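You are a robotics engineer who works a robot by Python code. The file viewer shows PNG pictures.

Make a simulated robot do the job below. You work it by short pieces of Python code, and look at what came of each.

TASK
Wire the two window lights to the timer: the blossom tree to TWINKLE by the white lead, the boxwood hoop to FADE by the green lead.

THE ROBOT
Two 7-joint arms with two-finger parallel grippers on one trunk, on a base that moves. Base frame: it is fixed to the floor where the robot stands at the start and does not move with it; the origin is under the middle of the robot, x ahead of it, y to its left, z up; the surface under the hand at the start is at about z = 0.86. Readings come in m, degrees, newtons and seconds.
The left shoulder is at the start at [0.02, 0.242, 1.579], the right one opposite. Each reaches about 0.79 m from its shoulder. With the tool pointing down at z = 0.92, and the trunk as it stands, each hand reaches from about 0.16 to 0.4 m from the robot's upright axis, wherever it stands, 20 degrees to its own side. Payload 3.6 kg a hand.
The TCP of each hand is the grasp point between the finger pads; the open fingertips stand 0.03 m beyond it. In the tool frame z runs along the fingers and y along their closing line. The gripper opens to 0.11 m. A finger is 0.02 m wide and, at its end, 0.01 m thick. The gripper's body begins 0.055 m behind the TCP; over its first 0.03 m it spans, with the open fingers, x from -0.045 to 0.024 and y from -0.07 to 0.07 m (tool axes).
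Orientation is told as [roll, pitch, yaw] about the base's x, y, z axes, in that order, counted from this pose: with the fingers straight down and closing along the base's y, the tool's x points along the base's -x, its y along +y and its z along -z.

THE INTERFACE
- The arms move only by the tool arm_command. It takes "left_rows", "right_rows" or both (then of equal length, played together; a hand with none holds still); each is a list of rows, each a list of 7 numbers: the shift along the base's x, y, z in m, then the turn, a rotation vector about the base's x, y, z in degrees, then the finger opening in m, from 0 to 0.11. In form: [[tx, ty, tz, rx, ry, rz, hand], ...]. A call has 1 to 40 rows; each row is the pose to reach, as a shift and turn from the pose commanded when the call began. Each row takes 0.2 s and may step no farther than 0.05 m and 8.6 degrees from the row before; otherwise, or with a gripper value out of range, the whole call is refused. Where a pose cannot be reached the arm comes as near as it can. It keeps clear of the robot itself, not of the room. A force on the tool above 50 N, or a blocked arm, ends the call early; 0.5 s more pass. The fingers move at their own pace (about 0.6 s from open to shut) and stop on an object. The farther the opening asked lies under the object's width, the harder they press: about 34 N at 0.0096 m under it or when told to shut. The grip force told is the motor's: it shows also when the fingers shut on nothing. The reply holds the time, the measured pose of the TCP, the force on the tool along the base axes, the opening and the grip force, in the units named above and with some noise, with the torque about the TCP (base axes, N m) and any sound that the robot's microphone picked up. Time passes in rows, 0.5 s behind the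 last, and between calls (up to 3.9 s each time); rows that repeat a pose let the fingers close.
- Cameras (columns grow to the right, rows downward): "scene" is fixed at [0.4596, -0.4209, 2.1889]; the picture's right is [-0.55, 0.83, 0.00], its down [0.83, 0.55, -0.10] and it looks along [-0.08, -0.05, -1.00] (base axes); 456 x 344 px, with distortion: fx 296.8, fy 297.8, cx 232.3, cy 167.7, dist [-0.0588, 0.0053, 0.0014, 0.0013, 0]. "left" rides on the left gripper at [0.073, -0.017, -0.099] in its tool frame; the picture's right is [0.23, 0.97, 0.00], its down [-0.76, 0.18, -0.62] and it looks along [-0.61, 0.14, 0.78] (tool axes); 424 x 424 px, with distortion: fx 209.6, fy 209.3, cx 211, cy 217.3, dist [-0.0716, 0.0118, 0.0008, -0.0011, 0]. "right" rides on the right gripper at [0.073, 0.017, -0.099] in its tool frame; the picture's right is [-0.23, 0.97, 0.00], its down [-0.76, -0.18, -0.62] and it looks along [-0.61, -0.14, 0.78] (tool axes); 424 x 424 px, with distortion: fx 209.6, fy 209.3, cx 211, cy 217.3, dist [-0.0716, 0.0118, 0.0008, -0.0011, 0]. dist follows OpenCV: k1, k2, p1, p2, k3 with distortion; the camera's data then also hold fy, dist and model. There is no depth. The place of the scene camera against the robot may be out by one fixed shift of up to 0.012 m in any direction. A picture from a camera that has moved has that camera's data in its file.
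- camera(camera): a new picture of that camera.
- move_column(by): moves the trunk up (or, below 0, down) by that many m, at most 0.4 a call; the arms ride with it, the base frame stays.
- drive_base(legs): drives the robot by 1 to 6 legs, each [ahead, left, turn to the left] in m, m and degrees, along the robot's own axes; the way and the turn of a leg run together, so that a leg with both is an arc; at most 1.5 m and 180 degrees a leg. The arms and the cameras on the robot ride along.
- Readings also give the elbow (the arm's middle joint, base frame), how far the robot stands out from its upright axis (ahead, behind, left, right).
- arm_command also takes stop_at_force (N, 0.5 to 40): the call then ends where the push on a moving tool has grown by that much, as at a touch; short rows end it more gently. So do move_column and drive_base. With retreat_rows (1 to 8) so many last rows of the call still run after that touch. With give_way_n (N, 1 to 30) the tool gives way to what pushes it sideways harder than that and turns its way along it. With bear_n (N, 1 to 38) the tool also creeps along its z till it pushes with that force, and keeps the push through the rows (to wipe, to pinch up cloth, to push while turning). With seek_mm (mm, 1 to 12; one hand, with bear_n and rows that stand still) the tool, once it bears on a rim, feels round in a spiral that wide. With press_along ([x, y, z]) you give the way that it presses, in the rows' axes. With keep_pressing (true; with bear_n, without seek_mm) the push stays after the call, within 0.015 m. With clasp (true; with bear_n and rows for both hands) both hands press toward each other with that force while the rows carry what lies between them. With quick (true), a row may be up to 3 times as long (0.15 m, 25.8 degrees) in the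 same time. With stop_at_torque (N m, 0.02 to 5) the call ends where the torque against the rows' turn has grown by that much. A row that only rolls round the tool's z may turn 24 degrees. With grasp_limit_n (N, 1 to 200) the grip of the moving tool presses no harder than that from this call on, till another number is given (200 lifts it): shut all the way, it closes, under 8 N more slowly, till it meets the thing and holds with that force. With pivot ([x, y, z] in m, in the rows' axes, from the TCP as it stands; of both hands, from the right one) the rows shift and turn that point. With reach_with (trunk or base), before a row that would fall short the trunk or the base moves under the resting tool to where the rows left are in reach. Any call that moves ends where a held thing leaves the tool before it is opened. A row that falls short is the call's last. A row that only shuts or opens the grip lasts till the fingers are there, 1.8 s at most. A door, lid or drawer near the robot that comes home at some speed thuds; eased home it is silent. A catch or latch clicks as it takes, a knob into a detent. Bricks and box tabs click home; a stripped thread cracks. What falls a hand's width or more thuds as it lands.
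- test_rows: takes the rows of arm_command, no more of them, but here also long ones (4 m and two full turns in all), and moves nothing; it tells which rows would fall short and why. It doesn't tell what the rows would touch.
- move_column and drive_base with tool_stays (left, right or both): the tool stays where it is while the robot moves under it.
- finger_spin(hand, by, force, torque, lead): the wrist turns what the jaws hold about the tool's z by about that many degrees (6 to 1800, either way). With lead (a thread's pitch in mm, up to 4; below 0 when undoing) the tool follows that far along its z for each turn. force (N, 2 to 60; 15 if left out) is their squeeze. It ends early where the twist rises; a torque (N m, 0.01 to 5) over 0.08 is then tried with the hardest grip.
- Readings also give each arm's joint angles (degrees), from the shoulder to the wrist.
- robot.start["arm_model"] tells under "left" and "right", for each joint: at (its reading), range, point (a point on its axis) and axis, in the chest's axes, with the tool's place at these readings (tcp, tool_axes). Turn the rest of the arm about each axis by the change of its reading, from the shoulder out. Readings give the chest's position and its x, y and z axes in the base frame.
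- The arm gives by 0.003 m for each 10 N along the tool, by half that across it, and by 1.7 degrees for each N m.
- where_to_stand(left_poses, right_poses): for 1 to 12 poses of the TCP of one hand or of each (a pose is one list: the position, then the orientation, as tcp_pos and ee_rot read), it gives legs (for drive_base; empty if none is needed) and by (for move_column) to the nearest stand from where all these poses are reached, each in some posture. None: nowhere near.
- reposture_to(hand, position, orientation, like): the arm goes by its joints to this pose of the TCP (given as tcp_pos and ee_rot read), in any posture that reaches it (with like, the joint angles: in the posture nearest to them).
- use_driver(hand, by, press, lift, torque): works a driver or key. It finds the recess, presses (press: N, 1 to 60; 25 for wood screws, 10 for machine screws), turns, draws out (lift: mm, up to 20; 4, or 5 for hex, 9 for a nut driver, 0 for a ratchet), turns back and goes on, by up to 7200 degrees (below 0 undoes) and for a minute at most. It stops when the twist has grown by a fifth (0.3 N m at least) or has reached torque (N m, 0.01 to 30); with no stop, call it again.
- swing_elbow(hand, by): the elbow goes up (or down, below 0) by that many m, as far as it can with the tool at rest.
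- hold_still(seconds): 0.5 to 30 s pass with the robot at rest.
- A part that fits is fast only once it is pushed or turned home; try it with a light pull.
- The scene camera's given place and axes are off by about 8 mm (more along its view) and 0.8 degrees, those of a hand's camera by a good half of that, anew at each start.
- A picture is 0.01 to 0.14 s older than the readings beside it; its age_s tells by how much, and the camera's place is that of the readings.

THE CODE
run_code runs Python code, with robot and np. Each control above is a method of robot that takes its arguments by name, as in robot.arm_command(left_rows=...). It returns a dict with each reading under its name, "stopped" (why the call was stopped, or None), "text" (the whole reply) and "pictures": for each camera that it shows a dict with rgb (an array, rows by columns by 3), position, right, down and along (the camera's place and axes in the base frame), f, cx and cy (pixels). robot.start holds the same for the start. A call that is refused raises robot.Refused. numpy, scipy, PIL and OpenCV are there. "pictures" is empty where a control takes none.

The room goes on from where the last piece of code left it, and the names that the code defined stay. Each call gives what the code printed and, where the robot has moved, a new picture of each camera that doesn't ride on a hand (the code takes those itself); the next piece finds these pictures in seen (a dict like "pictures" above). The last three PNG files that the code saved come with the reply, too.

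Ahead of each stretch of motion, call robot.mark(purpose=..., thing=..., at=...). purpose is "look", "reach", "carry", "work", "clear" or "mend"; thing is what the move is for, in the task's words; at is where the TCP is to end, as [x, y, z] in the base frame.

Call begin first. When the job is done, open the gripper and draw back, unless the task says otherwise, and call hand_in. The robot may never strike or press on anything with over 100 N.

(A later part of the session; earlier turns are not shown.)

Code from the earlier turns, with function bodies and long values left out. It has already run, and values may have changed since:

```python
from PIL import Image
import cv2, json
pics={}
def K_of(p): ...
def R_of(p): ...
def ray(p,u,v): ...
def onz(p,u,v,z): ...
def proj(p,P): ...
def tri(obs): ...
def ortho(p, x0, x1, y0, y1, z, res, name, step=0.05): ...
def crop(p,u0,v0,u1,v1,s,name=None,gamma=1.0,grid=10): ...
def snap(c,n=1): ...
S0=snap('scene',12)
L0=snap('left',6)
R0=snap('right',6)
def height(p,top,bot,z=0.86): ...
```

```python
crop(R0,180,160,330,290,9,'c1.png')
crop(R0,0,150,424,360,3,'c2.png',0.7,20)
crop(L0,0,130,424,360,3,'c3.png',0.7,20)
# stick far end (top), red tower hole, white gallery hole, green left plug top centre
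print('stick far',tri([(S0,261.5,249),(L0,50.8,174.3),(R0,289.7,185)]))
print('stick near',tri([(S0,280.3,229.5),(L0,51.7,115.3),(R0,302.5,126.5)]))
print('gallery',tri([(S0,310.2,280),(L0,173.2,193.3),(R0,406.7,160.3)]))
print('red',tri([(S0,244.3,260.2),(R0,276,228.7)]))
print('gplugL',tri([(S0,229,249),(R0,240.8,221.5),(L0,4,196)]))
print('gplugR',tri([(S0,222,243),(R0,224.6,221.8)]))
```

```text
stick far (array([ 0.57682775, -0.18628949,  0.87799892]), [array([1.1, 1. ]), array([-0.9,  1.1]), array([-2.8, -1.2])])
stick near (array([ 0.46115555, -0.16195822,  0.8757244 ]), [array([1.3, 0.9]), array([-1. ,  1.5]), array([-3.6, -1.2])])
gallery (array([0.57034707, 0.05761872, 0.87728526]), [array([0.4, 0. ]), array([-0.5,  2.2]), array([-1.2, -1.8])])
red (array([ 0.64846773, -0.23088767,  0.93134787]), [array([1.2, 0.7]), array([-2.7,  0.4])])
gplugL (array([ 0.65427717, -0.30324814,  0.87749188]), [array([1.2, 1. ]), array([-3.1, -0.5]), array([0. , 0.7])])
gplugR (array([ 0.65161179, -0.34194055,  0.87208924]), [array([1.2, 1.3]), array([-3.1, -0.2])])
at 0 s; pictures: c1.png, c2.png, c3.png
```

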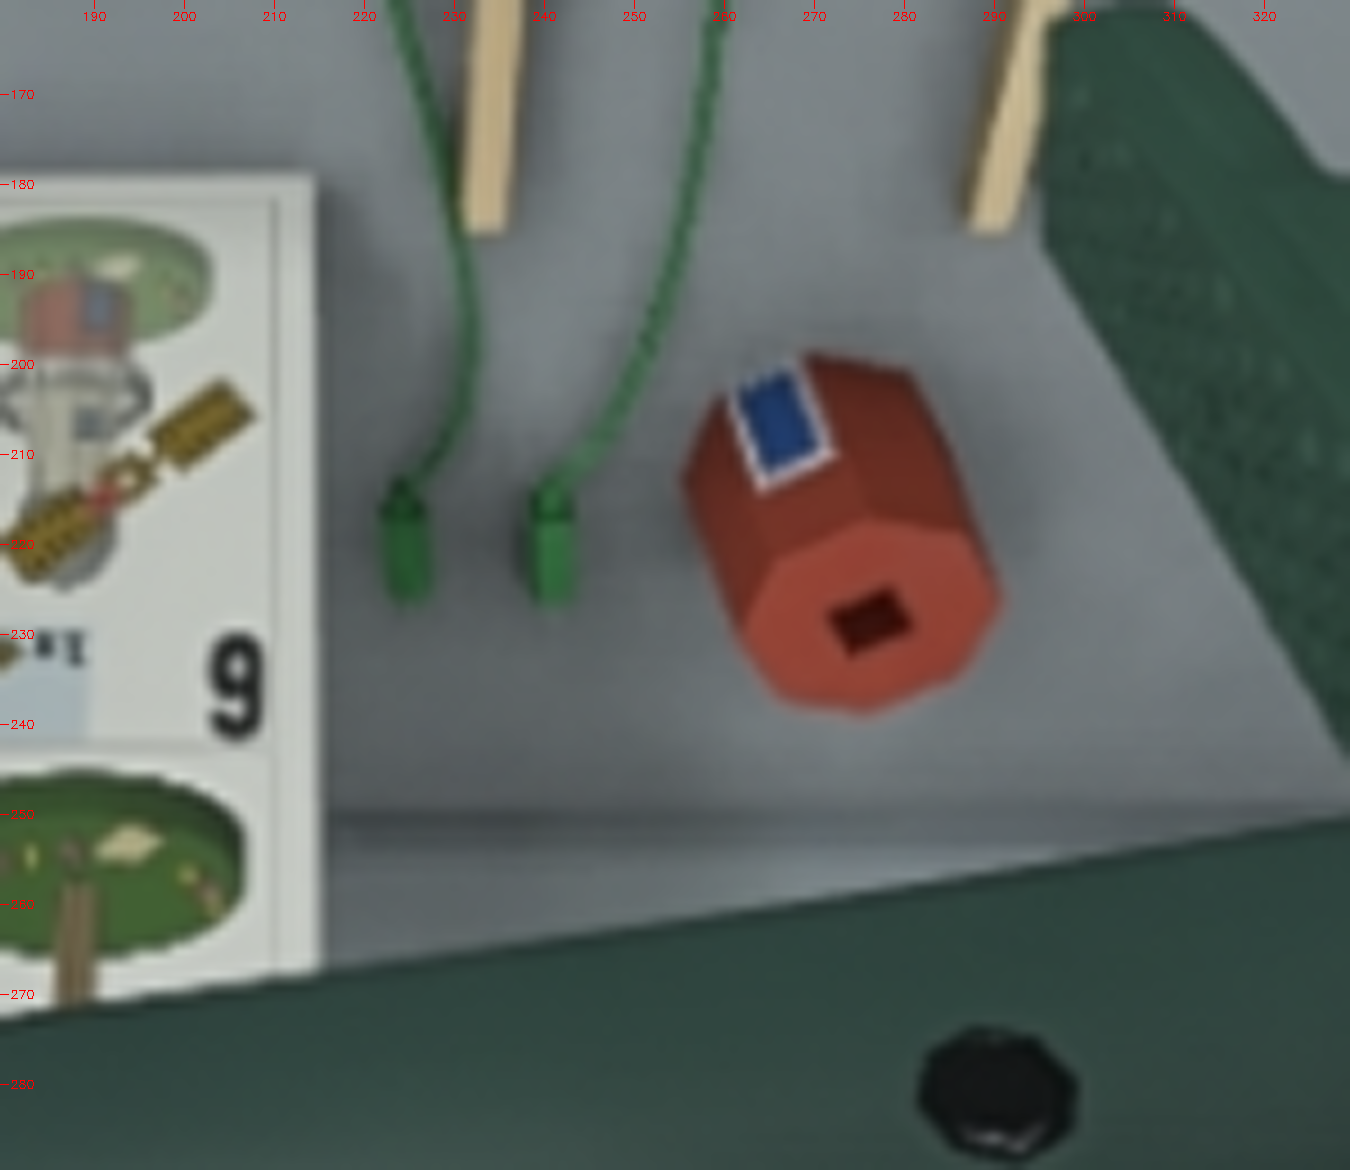

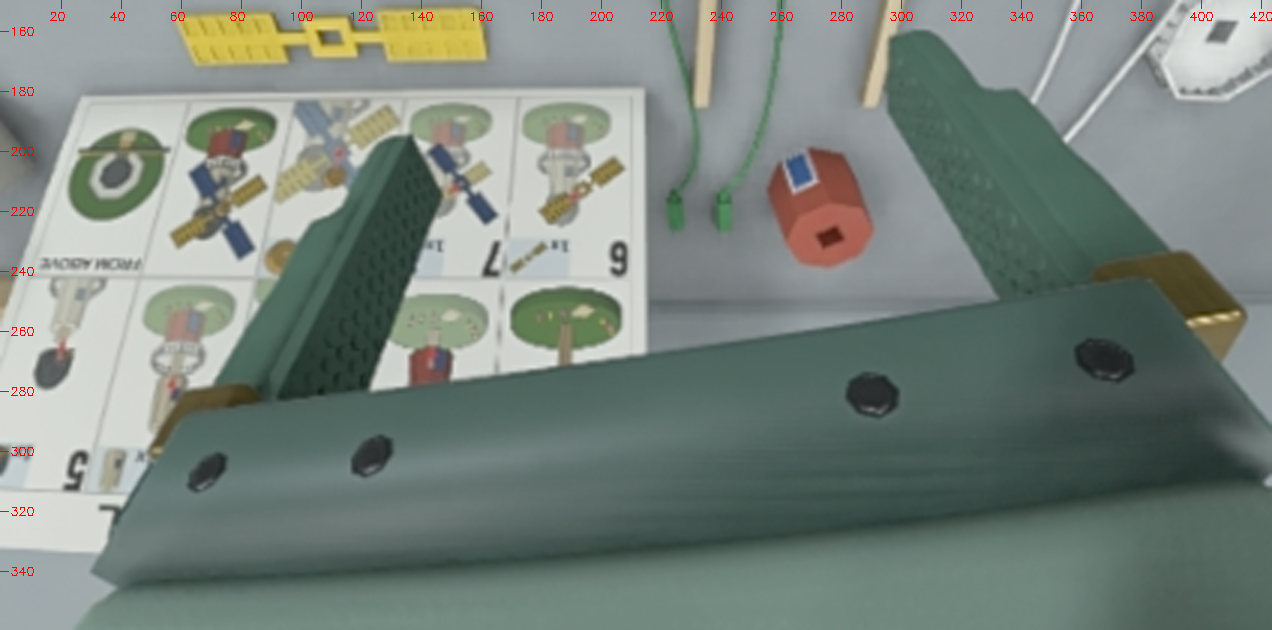

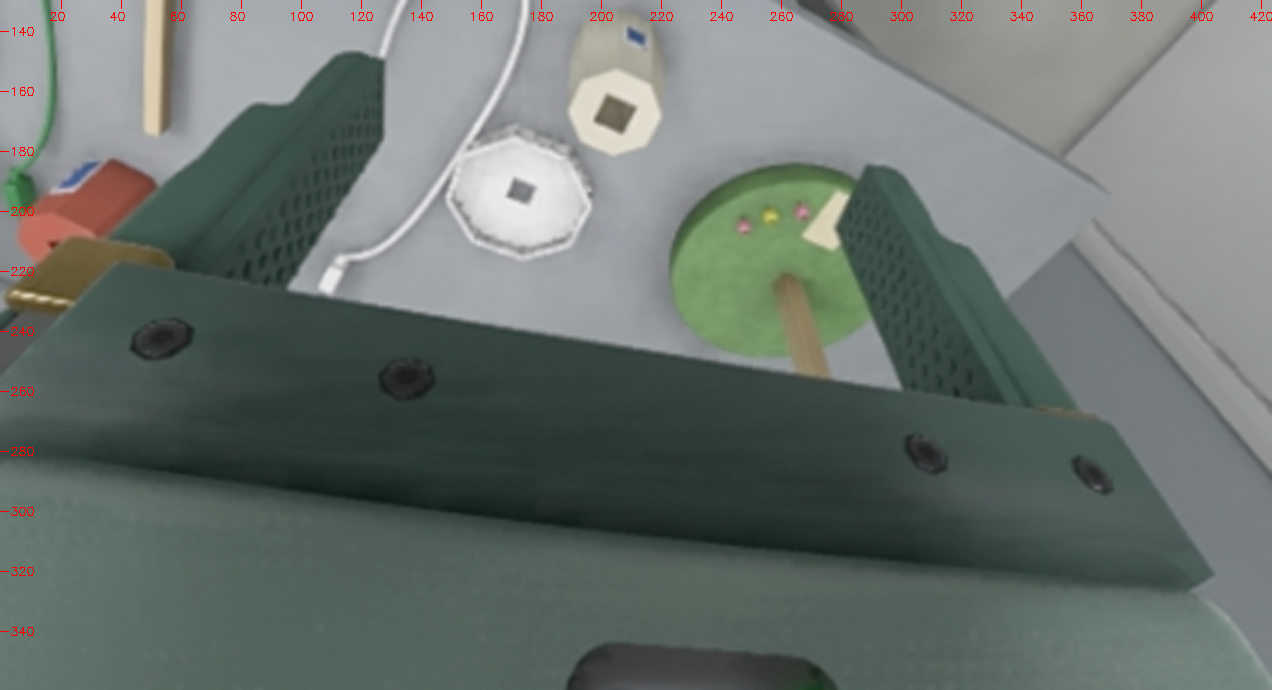

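```python
from scipy.spatial.transform import Rotation as Rot
e1=onz(S0,121,26,.86); e2=onz(S0,402,314,.86)
print('front corners',e1,e2, np.degrees(np.arctan2(e2[0]-e1[0],e2[1]-e1[1])))
TH=-np.arctan2(e2[0]-e1[0],e2[1]-e1[1])
U=np.array([np.cos(TH),np.sin(TH),0]); W=np.array([-np.sin(TH),np.cos(TH),0]); Z=np.array([0,0,1.])
def T(P): P=np.array(P); return np.round([P@U,P@W,P[2]],4)
def Ti(u,w,z): return u*U+w*W+z*Z
print('edge',T(e1),T(e2))
cbl,_=tri([(S0,236.7,220.3),(R0,214.5,179)]); cbr,_=tri([(S0,171.3,151.5),(R0,27,182)])
print('card bottom',T(cbl),T(cbr),T(onz(S0,236.7,220.3,.86)),T(onz(S0,171.3,151.5,.86)))
for z in np.arange(.96,1.2,.02):
    a=onz(S0,207,257,z); b=onz(S0,126.5,170,z)
    print(round(z,2),T(a),T(b), proj(R0,b+(a-b)*.15).round(0))
print('wall',T(onz(R0,260,251,.86)),T(onz(S0,236,300,.86)))
print('gL',T([0.654,-0.303,.87]),'gR',T([.6516,-.342,.87]),'red',T([.648,-.231,.93]))
for n,uv in dict(wR_f=(262.5,278),wR_b=(268.5,273.8),wL_f=(268,286),wL_b=(274,282)).items(): print(n,T(onz(S0,*uv,.872)))
print('timer',[T(onz(S0,*uv,.94)) for uv in [(136.5,88.5),(114.5,50.5),(94,63.5),(116,101)]])
print('tree',[T(onz(S0,*uv,.925)) for uv in [(89,90),(72,75),(55.5,92),(72.5,108)]])
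print('hoop',[T(onz(S0,*uv,.925)) for uv in [(161.5,127.5),(143,110.7),(126.3,129.3),(144.5,146.3)]])
print('nut',T(onz(S0,166.3,87.5,.87)),'cap',T(onz(S0,198,128,.9)))
R_down=np.array([[-1,0,0],[0,1,0],[0,0,-1.]])
def Rtool(rpy): return Rot.from_euler('xyz',rpy,degrees=True).as_matrix()@R_down
st=robot.start
for nm,p,h,pts in [('R',R0,'right',[(60,287),(383,242)]),('L',L0,'left',[(39,217),(370,270)])]:
    Rt=Rtool(st[h+'_ee_rot']);t=np.array(st[h+'_tcp_pos'])
    o=Rt.T@(p['position']-t)
    for uv in pts:
        d=Rt.T@ray(p,*uv); print(nm,uv,(o+d*(-.055-o[2])/d[2]).round(4))
```

```text
front corners [ 0.07210427 -1.32364487  0.86      ] [0.47655896 0.48754235 0.86      ] 12.58814002500209
edge [ 0.3588 -1.2761  0.86  ] [0.3588 0.5797 0.86  ]
card bottom [ 0.5972 -0.2165  0.8651] [ 0.6021 -0.6518  0.8445] [ 0.5966 -0.2243  0.86  ] [ 0.5966 -0.651   0.86  ]
0.96 [ 0.7817 -0.2087  0.96  ] [ 0.7813 -0.6999  0.96  ] [[ 43. 269.]]
0.98 [ 0.7777 -0.2104  0.98  ] [ 0.7774 -0.6936  0.98  ] [[ 39. 275.]]
1.0 [ 0.7738 -0.212   1.    ] [ 0.7735 -0.6872  1.    ] [[ 35. 281.]]
1.02 [ 0.7699 -0.2137  1.02  ] [ 0.7696 -0.6809  1.02  ] [[ 30. 288.]]
1.04 [ 0.7659 -0.2154  1.04  ] [ 0.7656 -0.6746  1.04  ] [[ 26. 295.]]
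1.06 [ 0.762 -0.217  1.06 ] [ 0.7617 -0.6682  1.06  ] [[ 20. 303.]]
1.08 [ 0.7581 -0.2187  1.08  ] [ 0.7578 -0.6619  1.08  ] [[ 15. 311.]]
1.1 [ 0.7542 -0.2203  1.1   ] [ 0.7539 -0.6556  1.1   ] [[  9. 321.]]
1.12 [ 0.7502 -0.222   1.12  ] [ 0.7499 -0.6492  1.12  ] [[  2. 331.]]
1.14 [ 0.7463 -0.2236  1.14  ] [ 0.746  -0.6429  1.14  ] [[ -5. 342.]]
1.16 [ 0.7424 -0.2253  1.16  ] [ 0.7421 -0.6365  1.16  ] [[-13. 354.]]
1.18 [ 0.7384 -0.227   1.18  ] [ 0.7382 -0.6302  1.18  ] [[-23. 368.]]
wall [ 0.8304 -0.0793  0.86  ] [0.8376 0.02   0.86  ]
gL [ 0.7043 -0.1532  0.87  ] gR [ 0.7105 -0.1918  0.87  ] red [ 0.6828 -0.0842  0.93  ]
wR_f [0.6877 0.03   0.872 ]
wR_b [0.6565 0.0354 0.872 ]
wL_f [0.6943 0.0709 0.872 ]
wL_b [0.6638 0.0769 0.872 ]
timer [array([ 0.5149, -0.9438,  0.94  ]), array([ 0.4685, -1.1486,  0.94  ]), array([ 0.5752, -1.1684,  0.94  ]), array([ 0.6176, -0.9655,  0.94  ])]
tree [array([ 0.673 , -1.0993,  0.925 ]), array([ 0.6836, -1.21  ,  0.925 ]), array([ 0.7897, -1.2032,  0.925 ]), array([ 0.7809, -1.0895,  0.925 ])]
hoop [array([ 0.5532, -0.7419,  0.925 ]), array([ 0.5613, -0.8551,  0.925 ]), array([ 0.67  , -0.8448,  0.925 ]), array([ 0.6625, -0.7326,  0.925 ])]
nut [ 0.4108 -0.8849  0.87  ] cap [ 0.4383 -0.6352  0.9   ]
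R (60, 287) [ 0.0186 -0.0557 -0.055 ]
R (383, 242) [ 0.0167  0.0596 -0.055 ]
L (39, 217) [ 0.0281 -0.0565 -0.055 ]
L (370, 270) [ 0.0286  0.0476 -0.055 ]
at 0 s; pictures: none, as the robot has not moved
```

```python
print('chair legs',T(onz(S0,273,41.5,0)),T(onz(S0,331.5,100.5,0)),T(onz(S0,335,10,0)),'seat',T(onz(S0,385,55,.45)),T(onz(S0,330,0,.45)),'dark',T(onz(S0,203,3,0)))
print('wheels',T(onz(S0,282,170,0.05)),T(onz(S0,330,209,0.05)))
thd=np.degrees(TH)
def pose(u,w,z,yaw,pitch=15,roll=0): return list(Ti(u,w,z))+[roll,-pitch,thd+yaw]
for pit in (15,25):
    print(pit,'white',robot.where_to_stand(left_poses=[pose(.67,.075,.89,-10,pit),pose(.55,.15,1.15,0,pit)],right_poses=[pose(.665,.033,.89,-10,pit),pose(.55,-.15,1.15,0,pit)])['text'])
print('plug',robot.where_to_stand(left_poses=[pose(.47,-1.0,.92,-13),pose(.45,-1.1,.92,-13)],right_poses=[pose(.66,-1.155,.91,5),pose(.6,-1.155,1.05,5)])['text'])
crop(S0,230,0,456,230,5,'c1.png',0.7,20)
```

```text
chair legs [-0.5287 -0.9591  0.    ] [-0.5149 -0.3108  0.    ] [-1.0851 -0.8084  0.    ] seat [-0.7608 -0.2803  0.45  ] [-0.7789 -0.7762  0.45  ] dark [-0.3605 -1.5831  0.    ]
wheels [ 0.1453 -0.2014  0.05  ] [0.094  0.2378 0.05  ]
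15 white legs: [[0.15, -0.075, 0.0]]
by: -0.4
25 white legs: [[0.15, 0.0, 0.0]]
by: -0.4
plug legs: [[-0.15, -0.975, 0.0]]
by: -0.5
at 0 s; pictures: scene, c1.png
```

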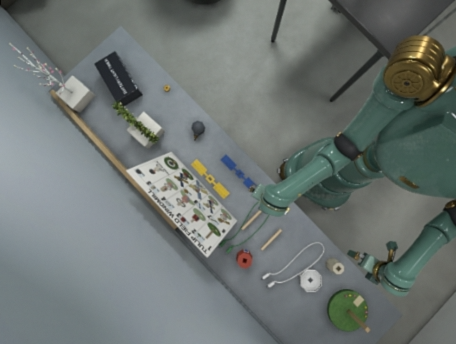

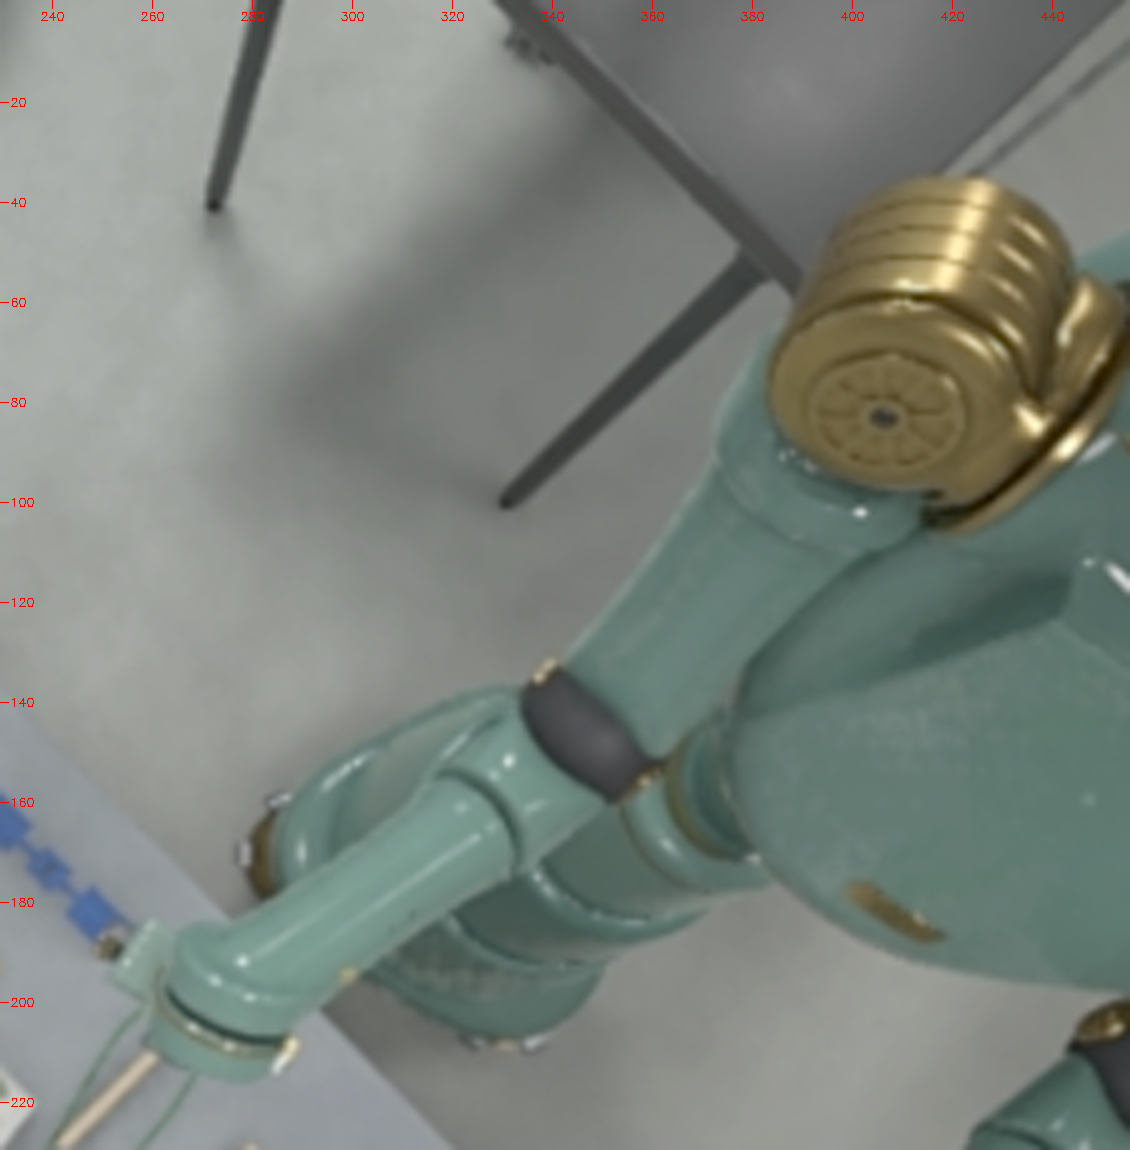

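```python
from scipy.optimize import least_squares
AM=robot.start['arm_model']
def fk(h,q):
    m=AM[h]; R=np.eye(3); t=np.zeros(3); pts=[]
    for i in range(7):
        p=np.array(m['point'][i]); a=np.array(m['axis'][i]); a=a/np.linalg.norm(a)
        pts.append(R@p+t)
        Ri=Rot.from_rotvec(a*np.radians(q[i]-m['at'][i])).as_matrix()
        t=R@(p-Ri@p)+t; R=R@Ri
    return R@np.array(m['tcp'])+t, R@np.array(m['tool_axes']).T, pts
def ik(h,P,Rm,q0=None):
    m=AM[h]; q0=np.array(m['at'] if q0 is None else q0,float); lo,hi=np.array(m['range']).T
    def f(q):
        p,R,_=fk(h,q); return np.r_[(p-P)*1000,Rot.from_matrix(R@Rm.T).as_rotvec()*200,(q-q0)*0.01]
    s=least_squares(f,np.clip(q0,lo+3.1,hi-3.1),bounds=(lo+3,hi-3)); return s.x,np.linalg.norm(s.fun[:6])
def chk(h,stand,dz,u,w,z,yaw,pitch=15):
    P=np.array([u-stand[0],w-stand[1],z-(1.579+dz)]); Rm=Rtool([0,-pitch,yaw])
    q,e=ik(h,P,Rm); el=fk(h,q)[2][3]+[stand[0],stand[1],1.579+dz]
    print(h,(u,w,z,yaw),'err %.1f'%e,q.round(0),'elbow',el.round(2))
for dz in (-.25,-.3):
    print(dz)
    chk('right',(.12,.05),dz,.665,.033,.89,-10); chk('left',(.12,.05),dz,.67,.075,.89,-10); chk('right',(.12,.05),dz,.6,-.13,1.03,-10);chk('right',(.12,.05),dz,.6,.04,1.0,-10)
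    chk('right',(.07,-1.02),dz,.66,-1.155,.91,5); chk('left',(.07,-1.02),dz,.47,-1.0,.91,-13);chk('left',(.07,-1.02),dz,.45,-1.12,.91,-13)
print('leg foot',T(onz(L0,261,118,0)))
```

```text
-0.25
right (0.665, 0.033, 0.89, -10) err 44.4 [ 36. -20.  -4.  52. 139.  92. 169.] elbow [ 0.33 -0.08  1.11]
left (0.67, 0.075, 0.89, -10) err 0.0 [ 45. -12. -32.  40.  33. -83.  44.] elbow [0.37 0.21 1.13]
right (0.6, -0.13, 1.03, -10) err 0.0 [ 27. -20.   6.  99. 103. 138. 127.] elbow [ 0.3  -0.09  1.08]
right (0.6, 0.04, 1.0, -10) err 0.0 [ 30. -20. -22.  80. 120. 128. 168.] elbow [ 0.31 -0.07  1.09]
right (0.66, -1.155, 0.91, 5) err 0.0 [ 47. -19.  25.  42. 127.  82. 150.] elbow [ 0.33 -1.17  1.15]
left (0.47, -1.0, 0.91, -13) err 0.0 [  15.   -5.  -36.   92.   37. -114.   61.] elbow [ 0.19 -0.82  1.04]
left (0.45, -1.12, 0.91, -13) err 0.0 [  20.  -18.  -45.   75.   29. -108.   69.] elbow [ 0.21 -0.89  1.06]
-0.3
right (0.665, 0.033, 0.89, -10) err 31.2 [ 37. -20.  -9.  59. 134. 105. 169.] elbow [ 0.34 -0.08  1.07]
left (0.67, 0.075, 0.89, -10) err 0.0 [ 43. -11. -29.  52.  37. -97.  49.] elbow [0.37 0.22 1.08]
right (0.6, -0.13, 1.03, -10) err 0.0 [ 32. -20.   5. 102.  87. 157. 111.] elbow [ 0.32 -0.09  1.04]
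right (0.6, 0.04, 1.0, -10) err 0.0 [ 34. -20. -23.  84. 111. 142. 158.] elbow [ 0.32 -0.07  1.05]
right (0.66, -1.155, 0.91, 5) err 0.0 [ 46. -20.  18.  53. 126.  96. 144.] elbow [ 0.32 -1.16  1.09]
left (0.47, -1.0, 0.91, -13) err 0.0 [  16.   -9.  -32.   99.   42. -128.   65.] elbow [ 0.2  -0.84  0.99]
left (0.45, -1.12, 0.91, -13) err 0.0 [  21.  -20.  -43.   82.   34. -121.   74.] elbow [ 0.21 -0.9   1.02]
leg foot [0.4308 0.522  0.    ]
at 0 s; pictures: none, as the robot has not moved
```

```python
def chk(h,stand,dz,u,w,z,yaw,pitch=15,q0=None,pr=True):
    Rb=Rot.from_euler('z',stand[2],degrees=True).as_matrix(); o=np.array([stand[0],stand[1],1.579+dz])
    P=Rb.T@(np.array([u,w,z])-o); Rm=Rb.T@Rtool([0,-pitch,yaw])
    q,e=ik(h,P,Rm,q0); el=Rb@fk(h,q)[2][3]+o
    if pr: print('  ',h,(u,w,z,yaw),'err %.1f'%e,q.round(0),'elbow',el.round(2))
    return q
for stand in [(.14,.12,0),(.14,.17,0),(.14,.15,-10),(.14,.2,-10),(.15,.17,-5)]:
    print(stand)
    chk('right',stand,-.3,.665,.033,.89,-10); chk('left',stand,-.3,.67,.075,.89,-10)
print(robot.test_rows(right_rows=[[0.25,0.2,-0.1,0,-15,-22,0.03]])['text'])
```

```text
(0.14, 0.12, 0)
   right (0.665, 0.033, 0.89, -10) err 0.0 [ 31. -20.  -3.  69. 125. 106. 165.] elbow [ 0.33 -0.01  1.04]
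   left (0.67, 0.075, 0.89, -10) err 0.0 [ 45. -18. -33.  45.  33. -94.  55.] elbow [0.38 0.25 1.09]
(0.14, 0.17, 0)
   right (0.665, 0.033, 0.89, -10) err 0.0 [ 29. -20.   6.  74. 123. 106. 156.] elbow [0.33 0.03 1.04]
   left (0.67, 0.075, 0.89, -10) err 4.6 [ 66. -20. -89.  27.  81. -73.  64.] elbow [0.42 0.28 1.16]
(0.14, 0.15, -10)
   right (0.665, 0.033, 0.89, -10) err 1.1 [ 37. -20. -12.  57. 135. 101. 169.] elbow [ 0.33 -0.02  1.06]
   left (0.67, 0.075, 0.89, -10) err 0.0 [  40.  -12.  -29.   56.   34. -102.   62.] elbow [0.4  0.27 1.07]
(0.14, 0.2, -10)
   right (0.665, 0.033, 0.89, -10) err 0.0 [ 36. -20.  -1.  61. 130. 101. 159.] elbow [0.33 0.03 1.06]
   left (0.67, 0.075, 0.89, -10) err 0.0 [ 49. -19. -32.  39.  31. -92.  63.] elbow [0.41 0.28 1.11]
(0.15, 0.17, -5)
   right (0.665, 0.033, 0.89, -10) err 0.0 [ 30. -20.  -1.  70. 126. 106. 159.] elbow [0.33 0.02 1.04]
   left (0.67, 0.075, 0.89, -10) err 0.0 [ 45. -19. -33.  44.  31. -94.  61.] elbow [0.4  0.27 1.09]
right hand would fall short: row 1 (row 1: joint 7 at its end (1 is at the shoulder); short by 0.116 m and 10.0 degrees; the last pose is in reach with the trunk moved by -0.25 m; with reach_with the robot looks for a place from which the rows are in reach)
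at 0 s; pictures: scene
```

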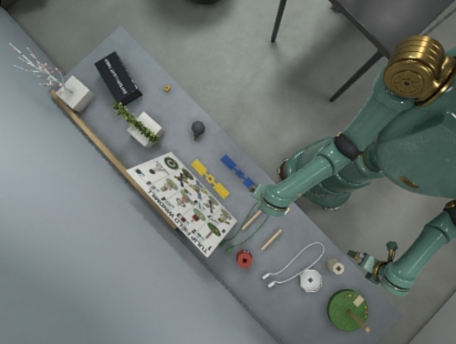

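```python
state=dict(robot.start)
LOG=[]
def upd(r,show=True):
    global state
    state.update({k:v for k,v in r.items() if k!='pictures'})
    if show:
        print('t',r.get('time'),'stopped:',r.get('stopped'))
        for h in ('left','right'):
            e=state[h+'_ee_rot']
            print(' ',h,'T',T(state[h+'_tcp_pos']),'rot',[e[0],e[1],round(e[2]-thd,1)],'F',T(state[h+'_wrist_force']).round(1),'M',state[h+'_moment'],'grip',state[h+'_grip_width'],state[h+'_gripper_force'],'q',np.round(state[h+'_joint angles']).astype(int),'elb',T(state[h+'_elbow']).round(2))
        b=state['robot x, y, heading']; print('  base',T([b[0],b[1],0])[:2],round(b[2]-thd,1),'chest',T(state['chest position']),'ax',state['chest axes'][2],'out',state['stands out'],'travel',state['trunk travel left (down, up)'])
        known=set(robot.start.keys())
        ex={k:v for k,v in r.items() if k not in known}
        if ex: print('  extra',ex)
    return r
def leg_to(u,w,yaw):
    b=state['robot x, y, heading']; P=Ti(u,w,0)[:2]-np.array(b[:2]); dth=thd+yaw-b[2]
    a=np.radians(b[2]+dth/2); s=np.sinc(np.radians(dth)/2/np.pi)
    return [float((np.cos(a)*P[0]+np.sin(a)*P[1])/s),float((-np.sin(a)*P[0]+np.cos(a)*P[1])/s),float(dth)]
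robot.mark(purpose='reach',thing='white lead',at=list(map(float,Ti(.665,.033,.892))))
lg=leg_to(.11,.12,0); print(lg)
r=upd(robot.drive_base(legs=[lg])); print(r['text'])
IM=[]
def shot(h,n=4,tag=''):
    acc=None
    for i in range(n):
        r=robot.camera(camera=h); p=r['pictures'][h]
        acc=p['rgb'].astype(float) if acc is None else acc+p['rgb']
    p=dict(p); p['rgb']=np.clip(acc/n+.5,0,255).astype(np.uint8); p['h']=h; p['tag']=tag
    if h!='scene':
        p['tcp']=np.array(r.get(h+'_tcp_pos',state[h+'_tcp_pos'])); p['rot']=np.array(r.get(h+'_ee_rot',state[h+'_ee_rot'])); p['grip']=state[h+'_grip_width']
    p['id']=len(IM); IM.append(p); return p
def view(p,name,s=3,gamma=0.8):
    a=(255*(p['rgb']/255.)**gamma).astype(np.uint8)
    Image.fromarray(a).rotate(180).resize((a.shape[1]*s,a.shape[0]*s),Image.LANCZOS).save(name)
L1=shot('left');R1=shot('right')
crop(L1,0,0,424,300,3,'c1.png',0.8,20);crop(R1,0,0,424,300,3,'c2.png',0.8,20)
print(robot.camera(camera='left').keys())
```

```text
[0.1223216550386091, 0.10872452168872558, -12.388140025002091]
t 3.8 stopped: None
  left T [0.5085 0.222  1.1402] rot [0.0, 0.1, np.float64(-0.1)] F [-0.   0.2 -0.2] M [0.03, -0.01, 0.01] grip 0.1099 0.0 q [  17   -3  -24   87   52 -131   72] elb [0.25 0.33 1.29]
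  right T [ 0.5137 -0.1889  1.1637] rot [-0.1, 0.0, np.float64(-0.2)] F [-0.1 -1.   0.6] M [0.02, 0.0, 0.02] grip 0.1099 0.0 q [ 16  -4  17  95 117 140 107] elb [ 0.24 -0.1   1.28]
  base [0.1109 0.1205] -0.1 chest [0.1111 0.1244 1.5786] ax [0.0021, -0.0001, 1.0] out [0.458, 0.309, 0.302, 0.381] travel [-0.692, 0.071]
time: 3.8
left_tcp_pos: [0.5447, 0.1058, 1.1402]
left_ee_rot: [0.0, 0.1, -12.7]
left_wrist_force: [0.0, 0.2, -0.2]
left_moment: [0.03, -0.01, 0.01]
left_grip_width: 0.1099
left_gripper_force: 0.0
left_joint angles: [17.1, -2.7, -23.5, 87.3, 52.2, -131.0, 72.0]
left_elbow: [0.3173, 0.2718, 1.2883]
right_tcp_pos: [0.4602, -0.2963, 1.1637]
right_ee_rot: [-0.1, 0.0, -12.8]
right_wrist_force: [-0.3, -1.0, 0.6]
right_moment: [0.02, 0.0, 0.02]
right_grip_width: 0.1099
right_gripper_force: 0.0
right_joint angles: [16.3, -4.5, 17.3, 94.8, 116.6, 140.1, 107.4]
right_elbow: [0.214, -0.1532, 1.2847]
trunk travel left (down, up): [-0.692, 0.071]
robot x, y, heading: [0.1345, 0.0934, -12.7]
stands out: [0.458, 0.309, 0.302, 0.381]
chest position: [0.1355, 0.0972, 1.5786]
chest axes: [[0.9752, -0.2213, -0.002], [0.2213, 0.9752, -0.0003], [0.0021, -0.0001, 1.0]]
dict_keys(['stopped', 'text', 'taken', 'pictures'])
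at 4 s; pictures: scene, c1.png, c2.png
```

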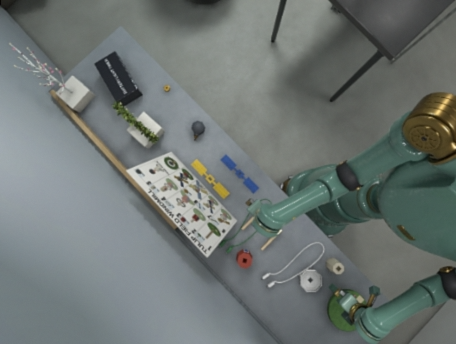

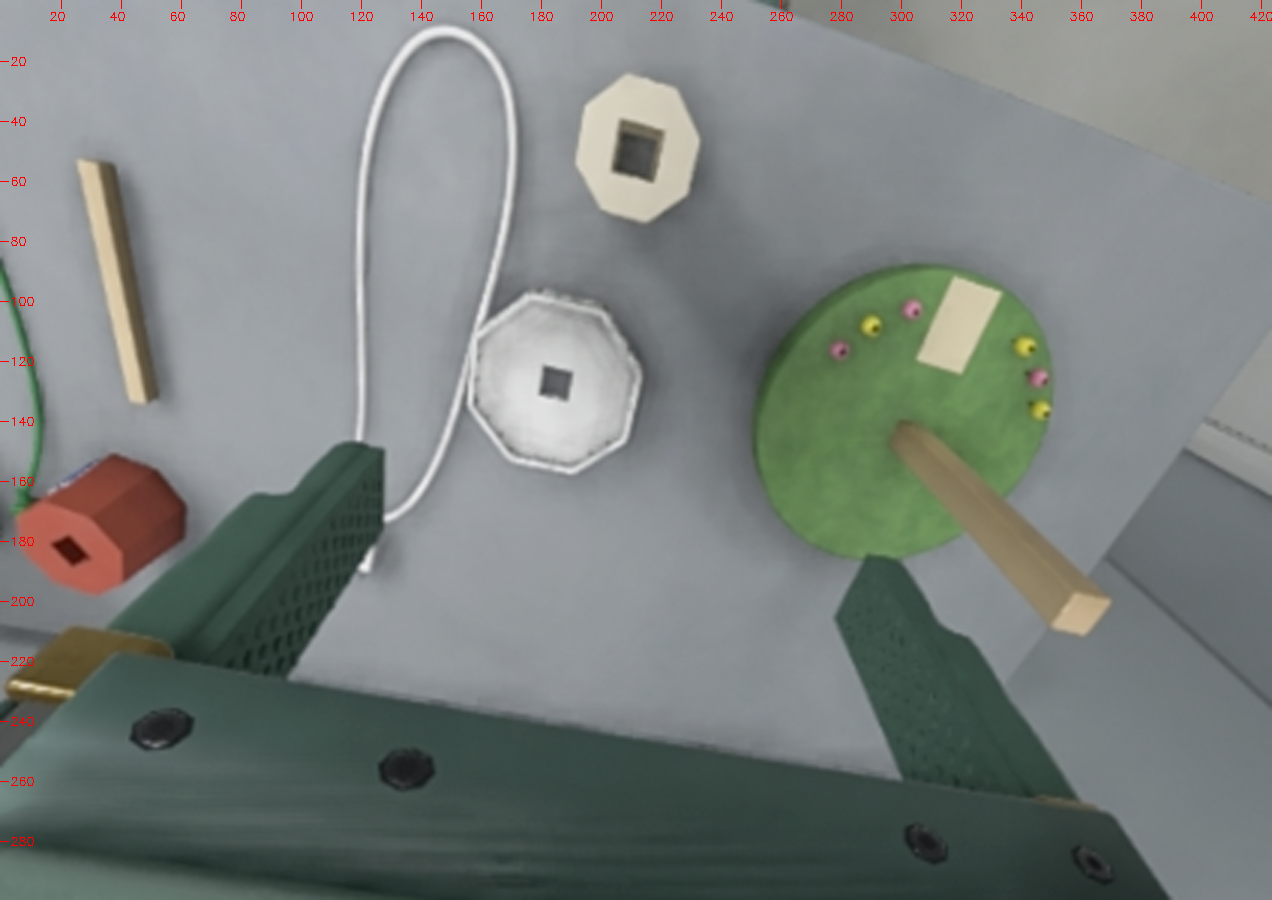

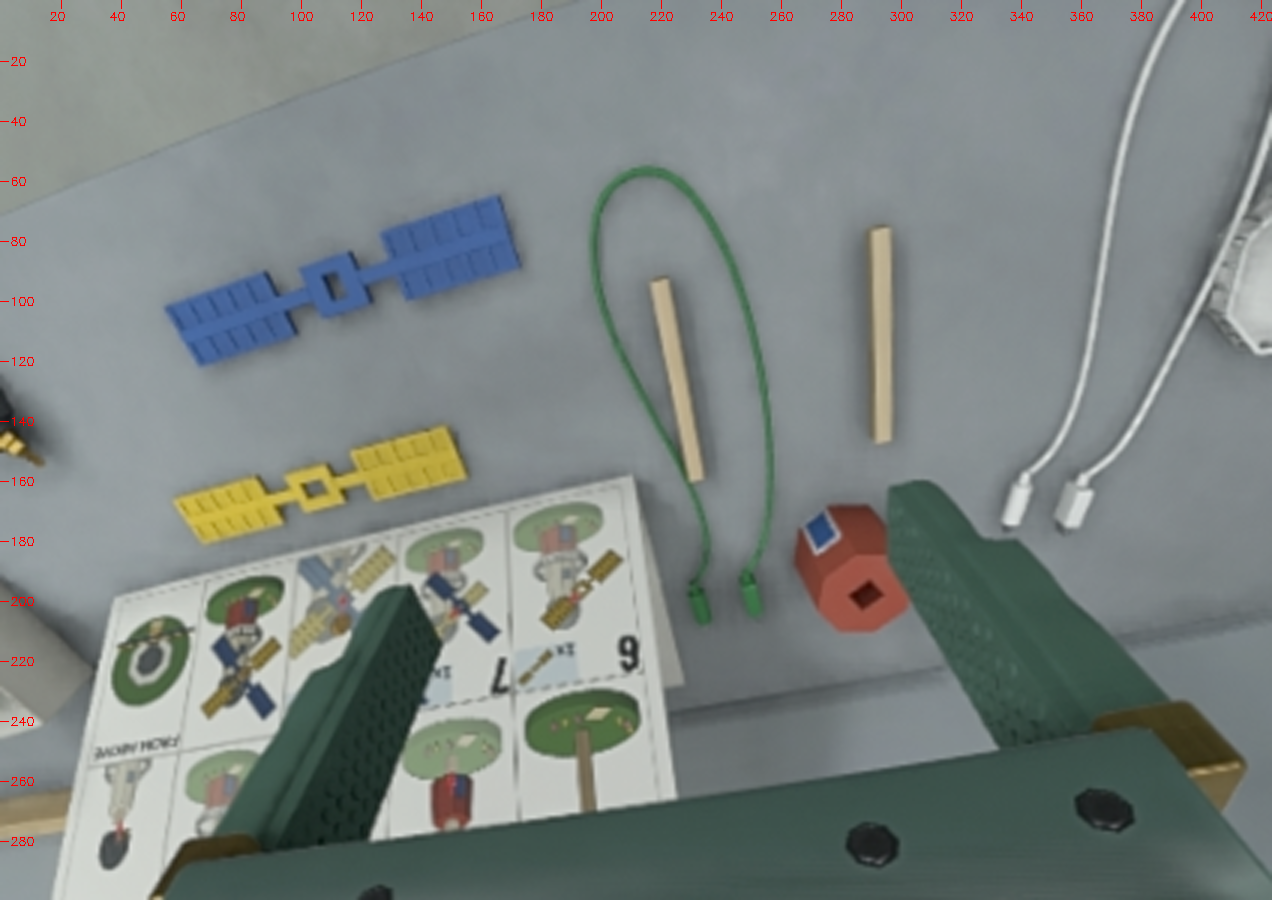

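```python
R1b=shot('right',12)
crop(R1b,322,145,377,190,22,'c1.png',1.0,5);crop(R1b,218,175,268,220,22,'c2.png',0.7,5)
print(robot.camera(camera='left')['taken'])
```

```text
at 4 s; pictures: c1.png, c2.png
```

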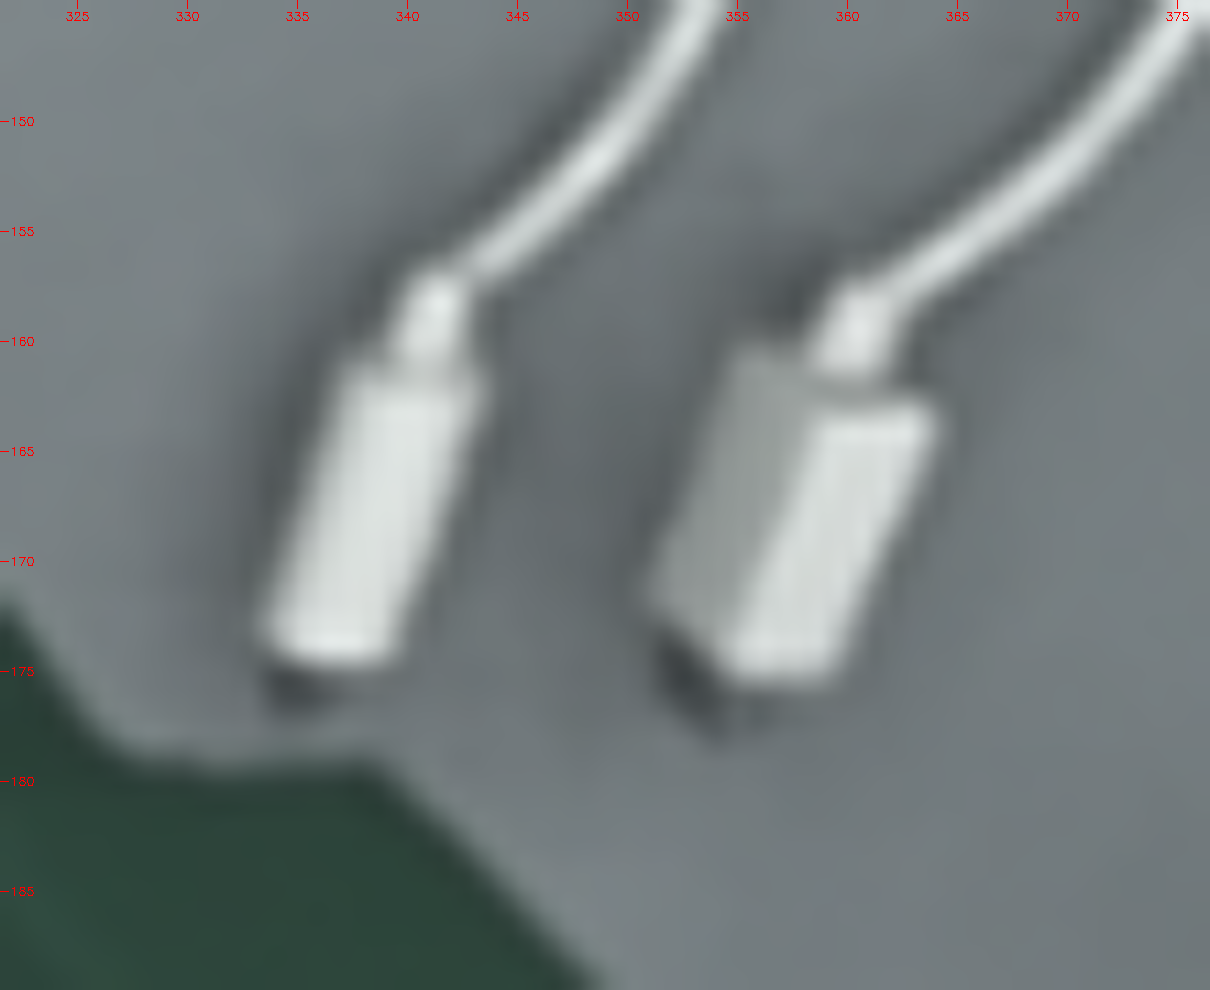

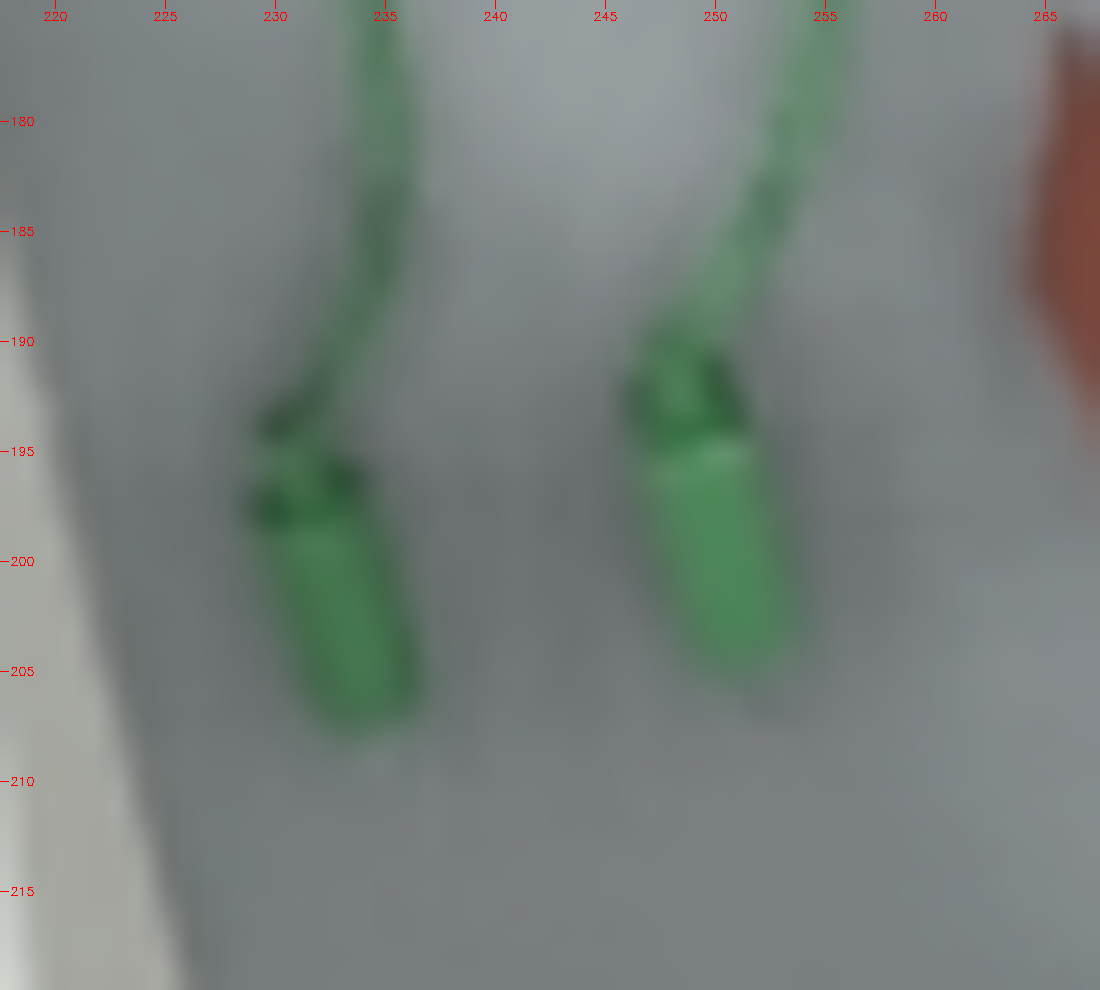

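```python
Rth=Rot.from_euler('z',thd,degrees=True).as_matrix()
def Rt_(yaw,pitch=15,roll=0):
    # roll about the level plug axis, then yaw (table frame)
    return Rth@Rot.from_euler('z',yaw,degrees=True).as_matrix()@Rot.from_euler('x',roll,degrees=True).as_matrix()@Rot.from_euler('y',-pitch,degrees=True).as_matrix()@R_down
def cur(h): return np.array(state[h+'_tcp_pos']),Rtool(state[h+'_ee_rot'])
GR={'left':0.11,'right':0.11}
from scipy.interpolate import PchipInterpolator
def mkrows(h,wps,n=None,step=0.035,astep=6.5,ease=True):
    P0,R0_=cur(h); pts=[np.r_[0,0,0,0,0,0,GR[h]]]
    for P,Rm,g in wps:
        rv=pts[-1][3:6] if Rm is None else Rot.from_matrix(Rm@R0_.T).as_rotvec(degrees=True)
        pts.append(np.r_[np.array(P)-P0,rv,pts[-1][6] if g is None else g])
    pts=np.array(pts); d=np.diff(pts,axis=0)
    seg=np.maximum.reduce([np.linalg.norm(d[:,:3],axis=1)/step,np.linalg.norm(d[:,3:6],axis=1)/astep,np.full(len(d),1e-3)])
    s=np.r_[0,np.cumsum(seg)]; need=int(np.ceil(s[-1]*(1.2 if ease else 1)))+(1 if ease else 0)
    n=max(n or 0,need,1); t=np.arange(1,n+1)/n
    if ease: t=0.55*t+0.45*(3*t**2-2*t**3)
    f=PchipInterpolator(s,pts) if len(pts)>2 else (lambda x: np.outer(x/s[-1],pts[1]-pts[0])+pts[0])
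    return [list(map(float,x)) for x in f(t*s[-1])]
def go(left=None,right=None,test=False,n=None,step=0.035,astep=6.5,ease=True,show=True,**kw):
    w={h:v for h,v in (('left',left),('right',right)) if v is not None}
    N=max(len(mkrows(h,v,n,step,astep,ease)) for h,v in w.items())
    rows={h+'_rows':mkrows(h,v,N,step,astep,ease) for h,v in w.items()}
    for k in rows:
        for x in rows[k]: x[6]=float(np.clip(x[6],0,.11))
    if test:
        t=robot.test_rows(**rows)['text']; print(N,'rows:',t); return t
    r=robot.arm_command(**rows,**kw)
    for h in w: GR[h]=rows[h+'_rows'][-1][6]
    return upd(r,show)
print(T(tri([(S0,265,276),(R1b,338.3,168.3)])[0]),T(tri([(S0,270.7,284.2),(R1b,359.3,169.3),(L0,109.7,223.5)])[0]))
kw=dict(left=[(Ti(.58,.235,1.19),Rt_(-10),.036)],right=[(Ti(.62,.04,1.21),Rt_(-10),.036)])
go(test=True,**kw)
```

```text
[0.6705 0.0326 0.8844] [0.6781 0.0752 0.8827]
10 rows: every row is in reach
at 4 s; pictures: scene
```

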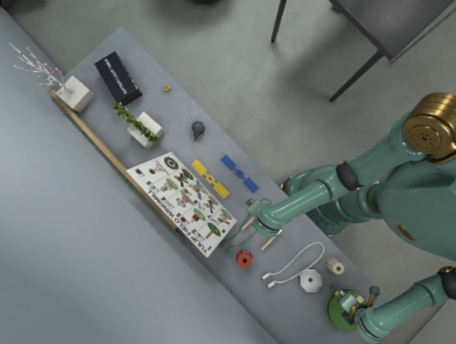

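```python
robot.mark(purpose='reach',thing='white lead',at=list(map(float,Ti(.665,.033,.892))))
go(**kw)
L2=shot('left');R2=shot('right')
upd(robot.move_column(by=-0.15))
L3=shot('left');R3=shot('right')
crop(L3,0,0,424,300,3,'c1.png',0.8,20);crop(R3,0,0,424,300,3,'c2.png',0.8,20)
```

```text
t 6.3 stopped: None
  left T [0.5802 0.234  1.1901] rot [0.3, -14.9, np.float64(-10.1)] F [-0.7 -0.9  0.2] M [-0.01, -0.01, 0.0] grip 0.0364 0.0 q [  24    4  -27   90   49 -117   57] elb [0.29 0.37 1.3 ]
  right T [0.6186 0.0401 1.2083] rot [0.1, -15.0, np.float64(-9.8)] F [0.2 0.  0.7] M [0.01, -0.01, 0.01] grip 0.0362 0.1 q [ 29 -12 -16  77 131 117 168] elb [ 0.3  -0.04  1.33]
  base [0.1107 0.1203] -0.1 chest [0.1106 0.124  1.5784] ax [0.0019, -0.0003, 1.0] out [0.539, 0.309, 0.314, 0.305] travel [-0.692, 0.071]
  extra {"left joints allow a turn about the tool's z of": [250.0, -60.0], "right joints allow a turn about the tool's z of": [0.0, -360.0]}
t 8.7 stopped: None
  left T [0.5808 0.234  1.0418] rot [0.3, -15.0, np.float64(-10.1)] F [ 0.7 -0.9 -0.5] M [0.02, 0.02, 0.04] grip 0.0364 0.0 q [  20   -9  -13   91   34 -119   43] elb [0.26 0.31 1.15]
  right T [0.6177 0.0396 1.061 ] rot [0.2, -15.1, np.float64(-9.7)] F [ 0.2 -0.2 -0.5] M [0.03, -0.01, 0.0] grip 0.0362 0.0 q [ 30 -12 -17  79 131 119 167] elb [ 0.31 -0.05  1.18]
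  base [0.1107 0.1203] -0.1 chest [0.1163 0.124  1.4288] ax [0.0162, -0.0036, 0.9999] out [0.539, 0.309, 0.303, 0.305] travel [-0.542, 0.221]
at 9 s; pictures: scene, c1.png, c2.png
```

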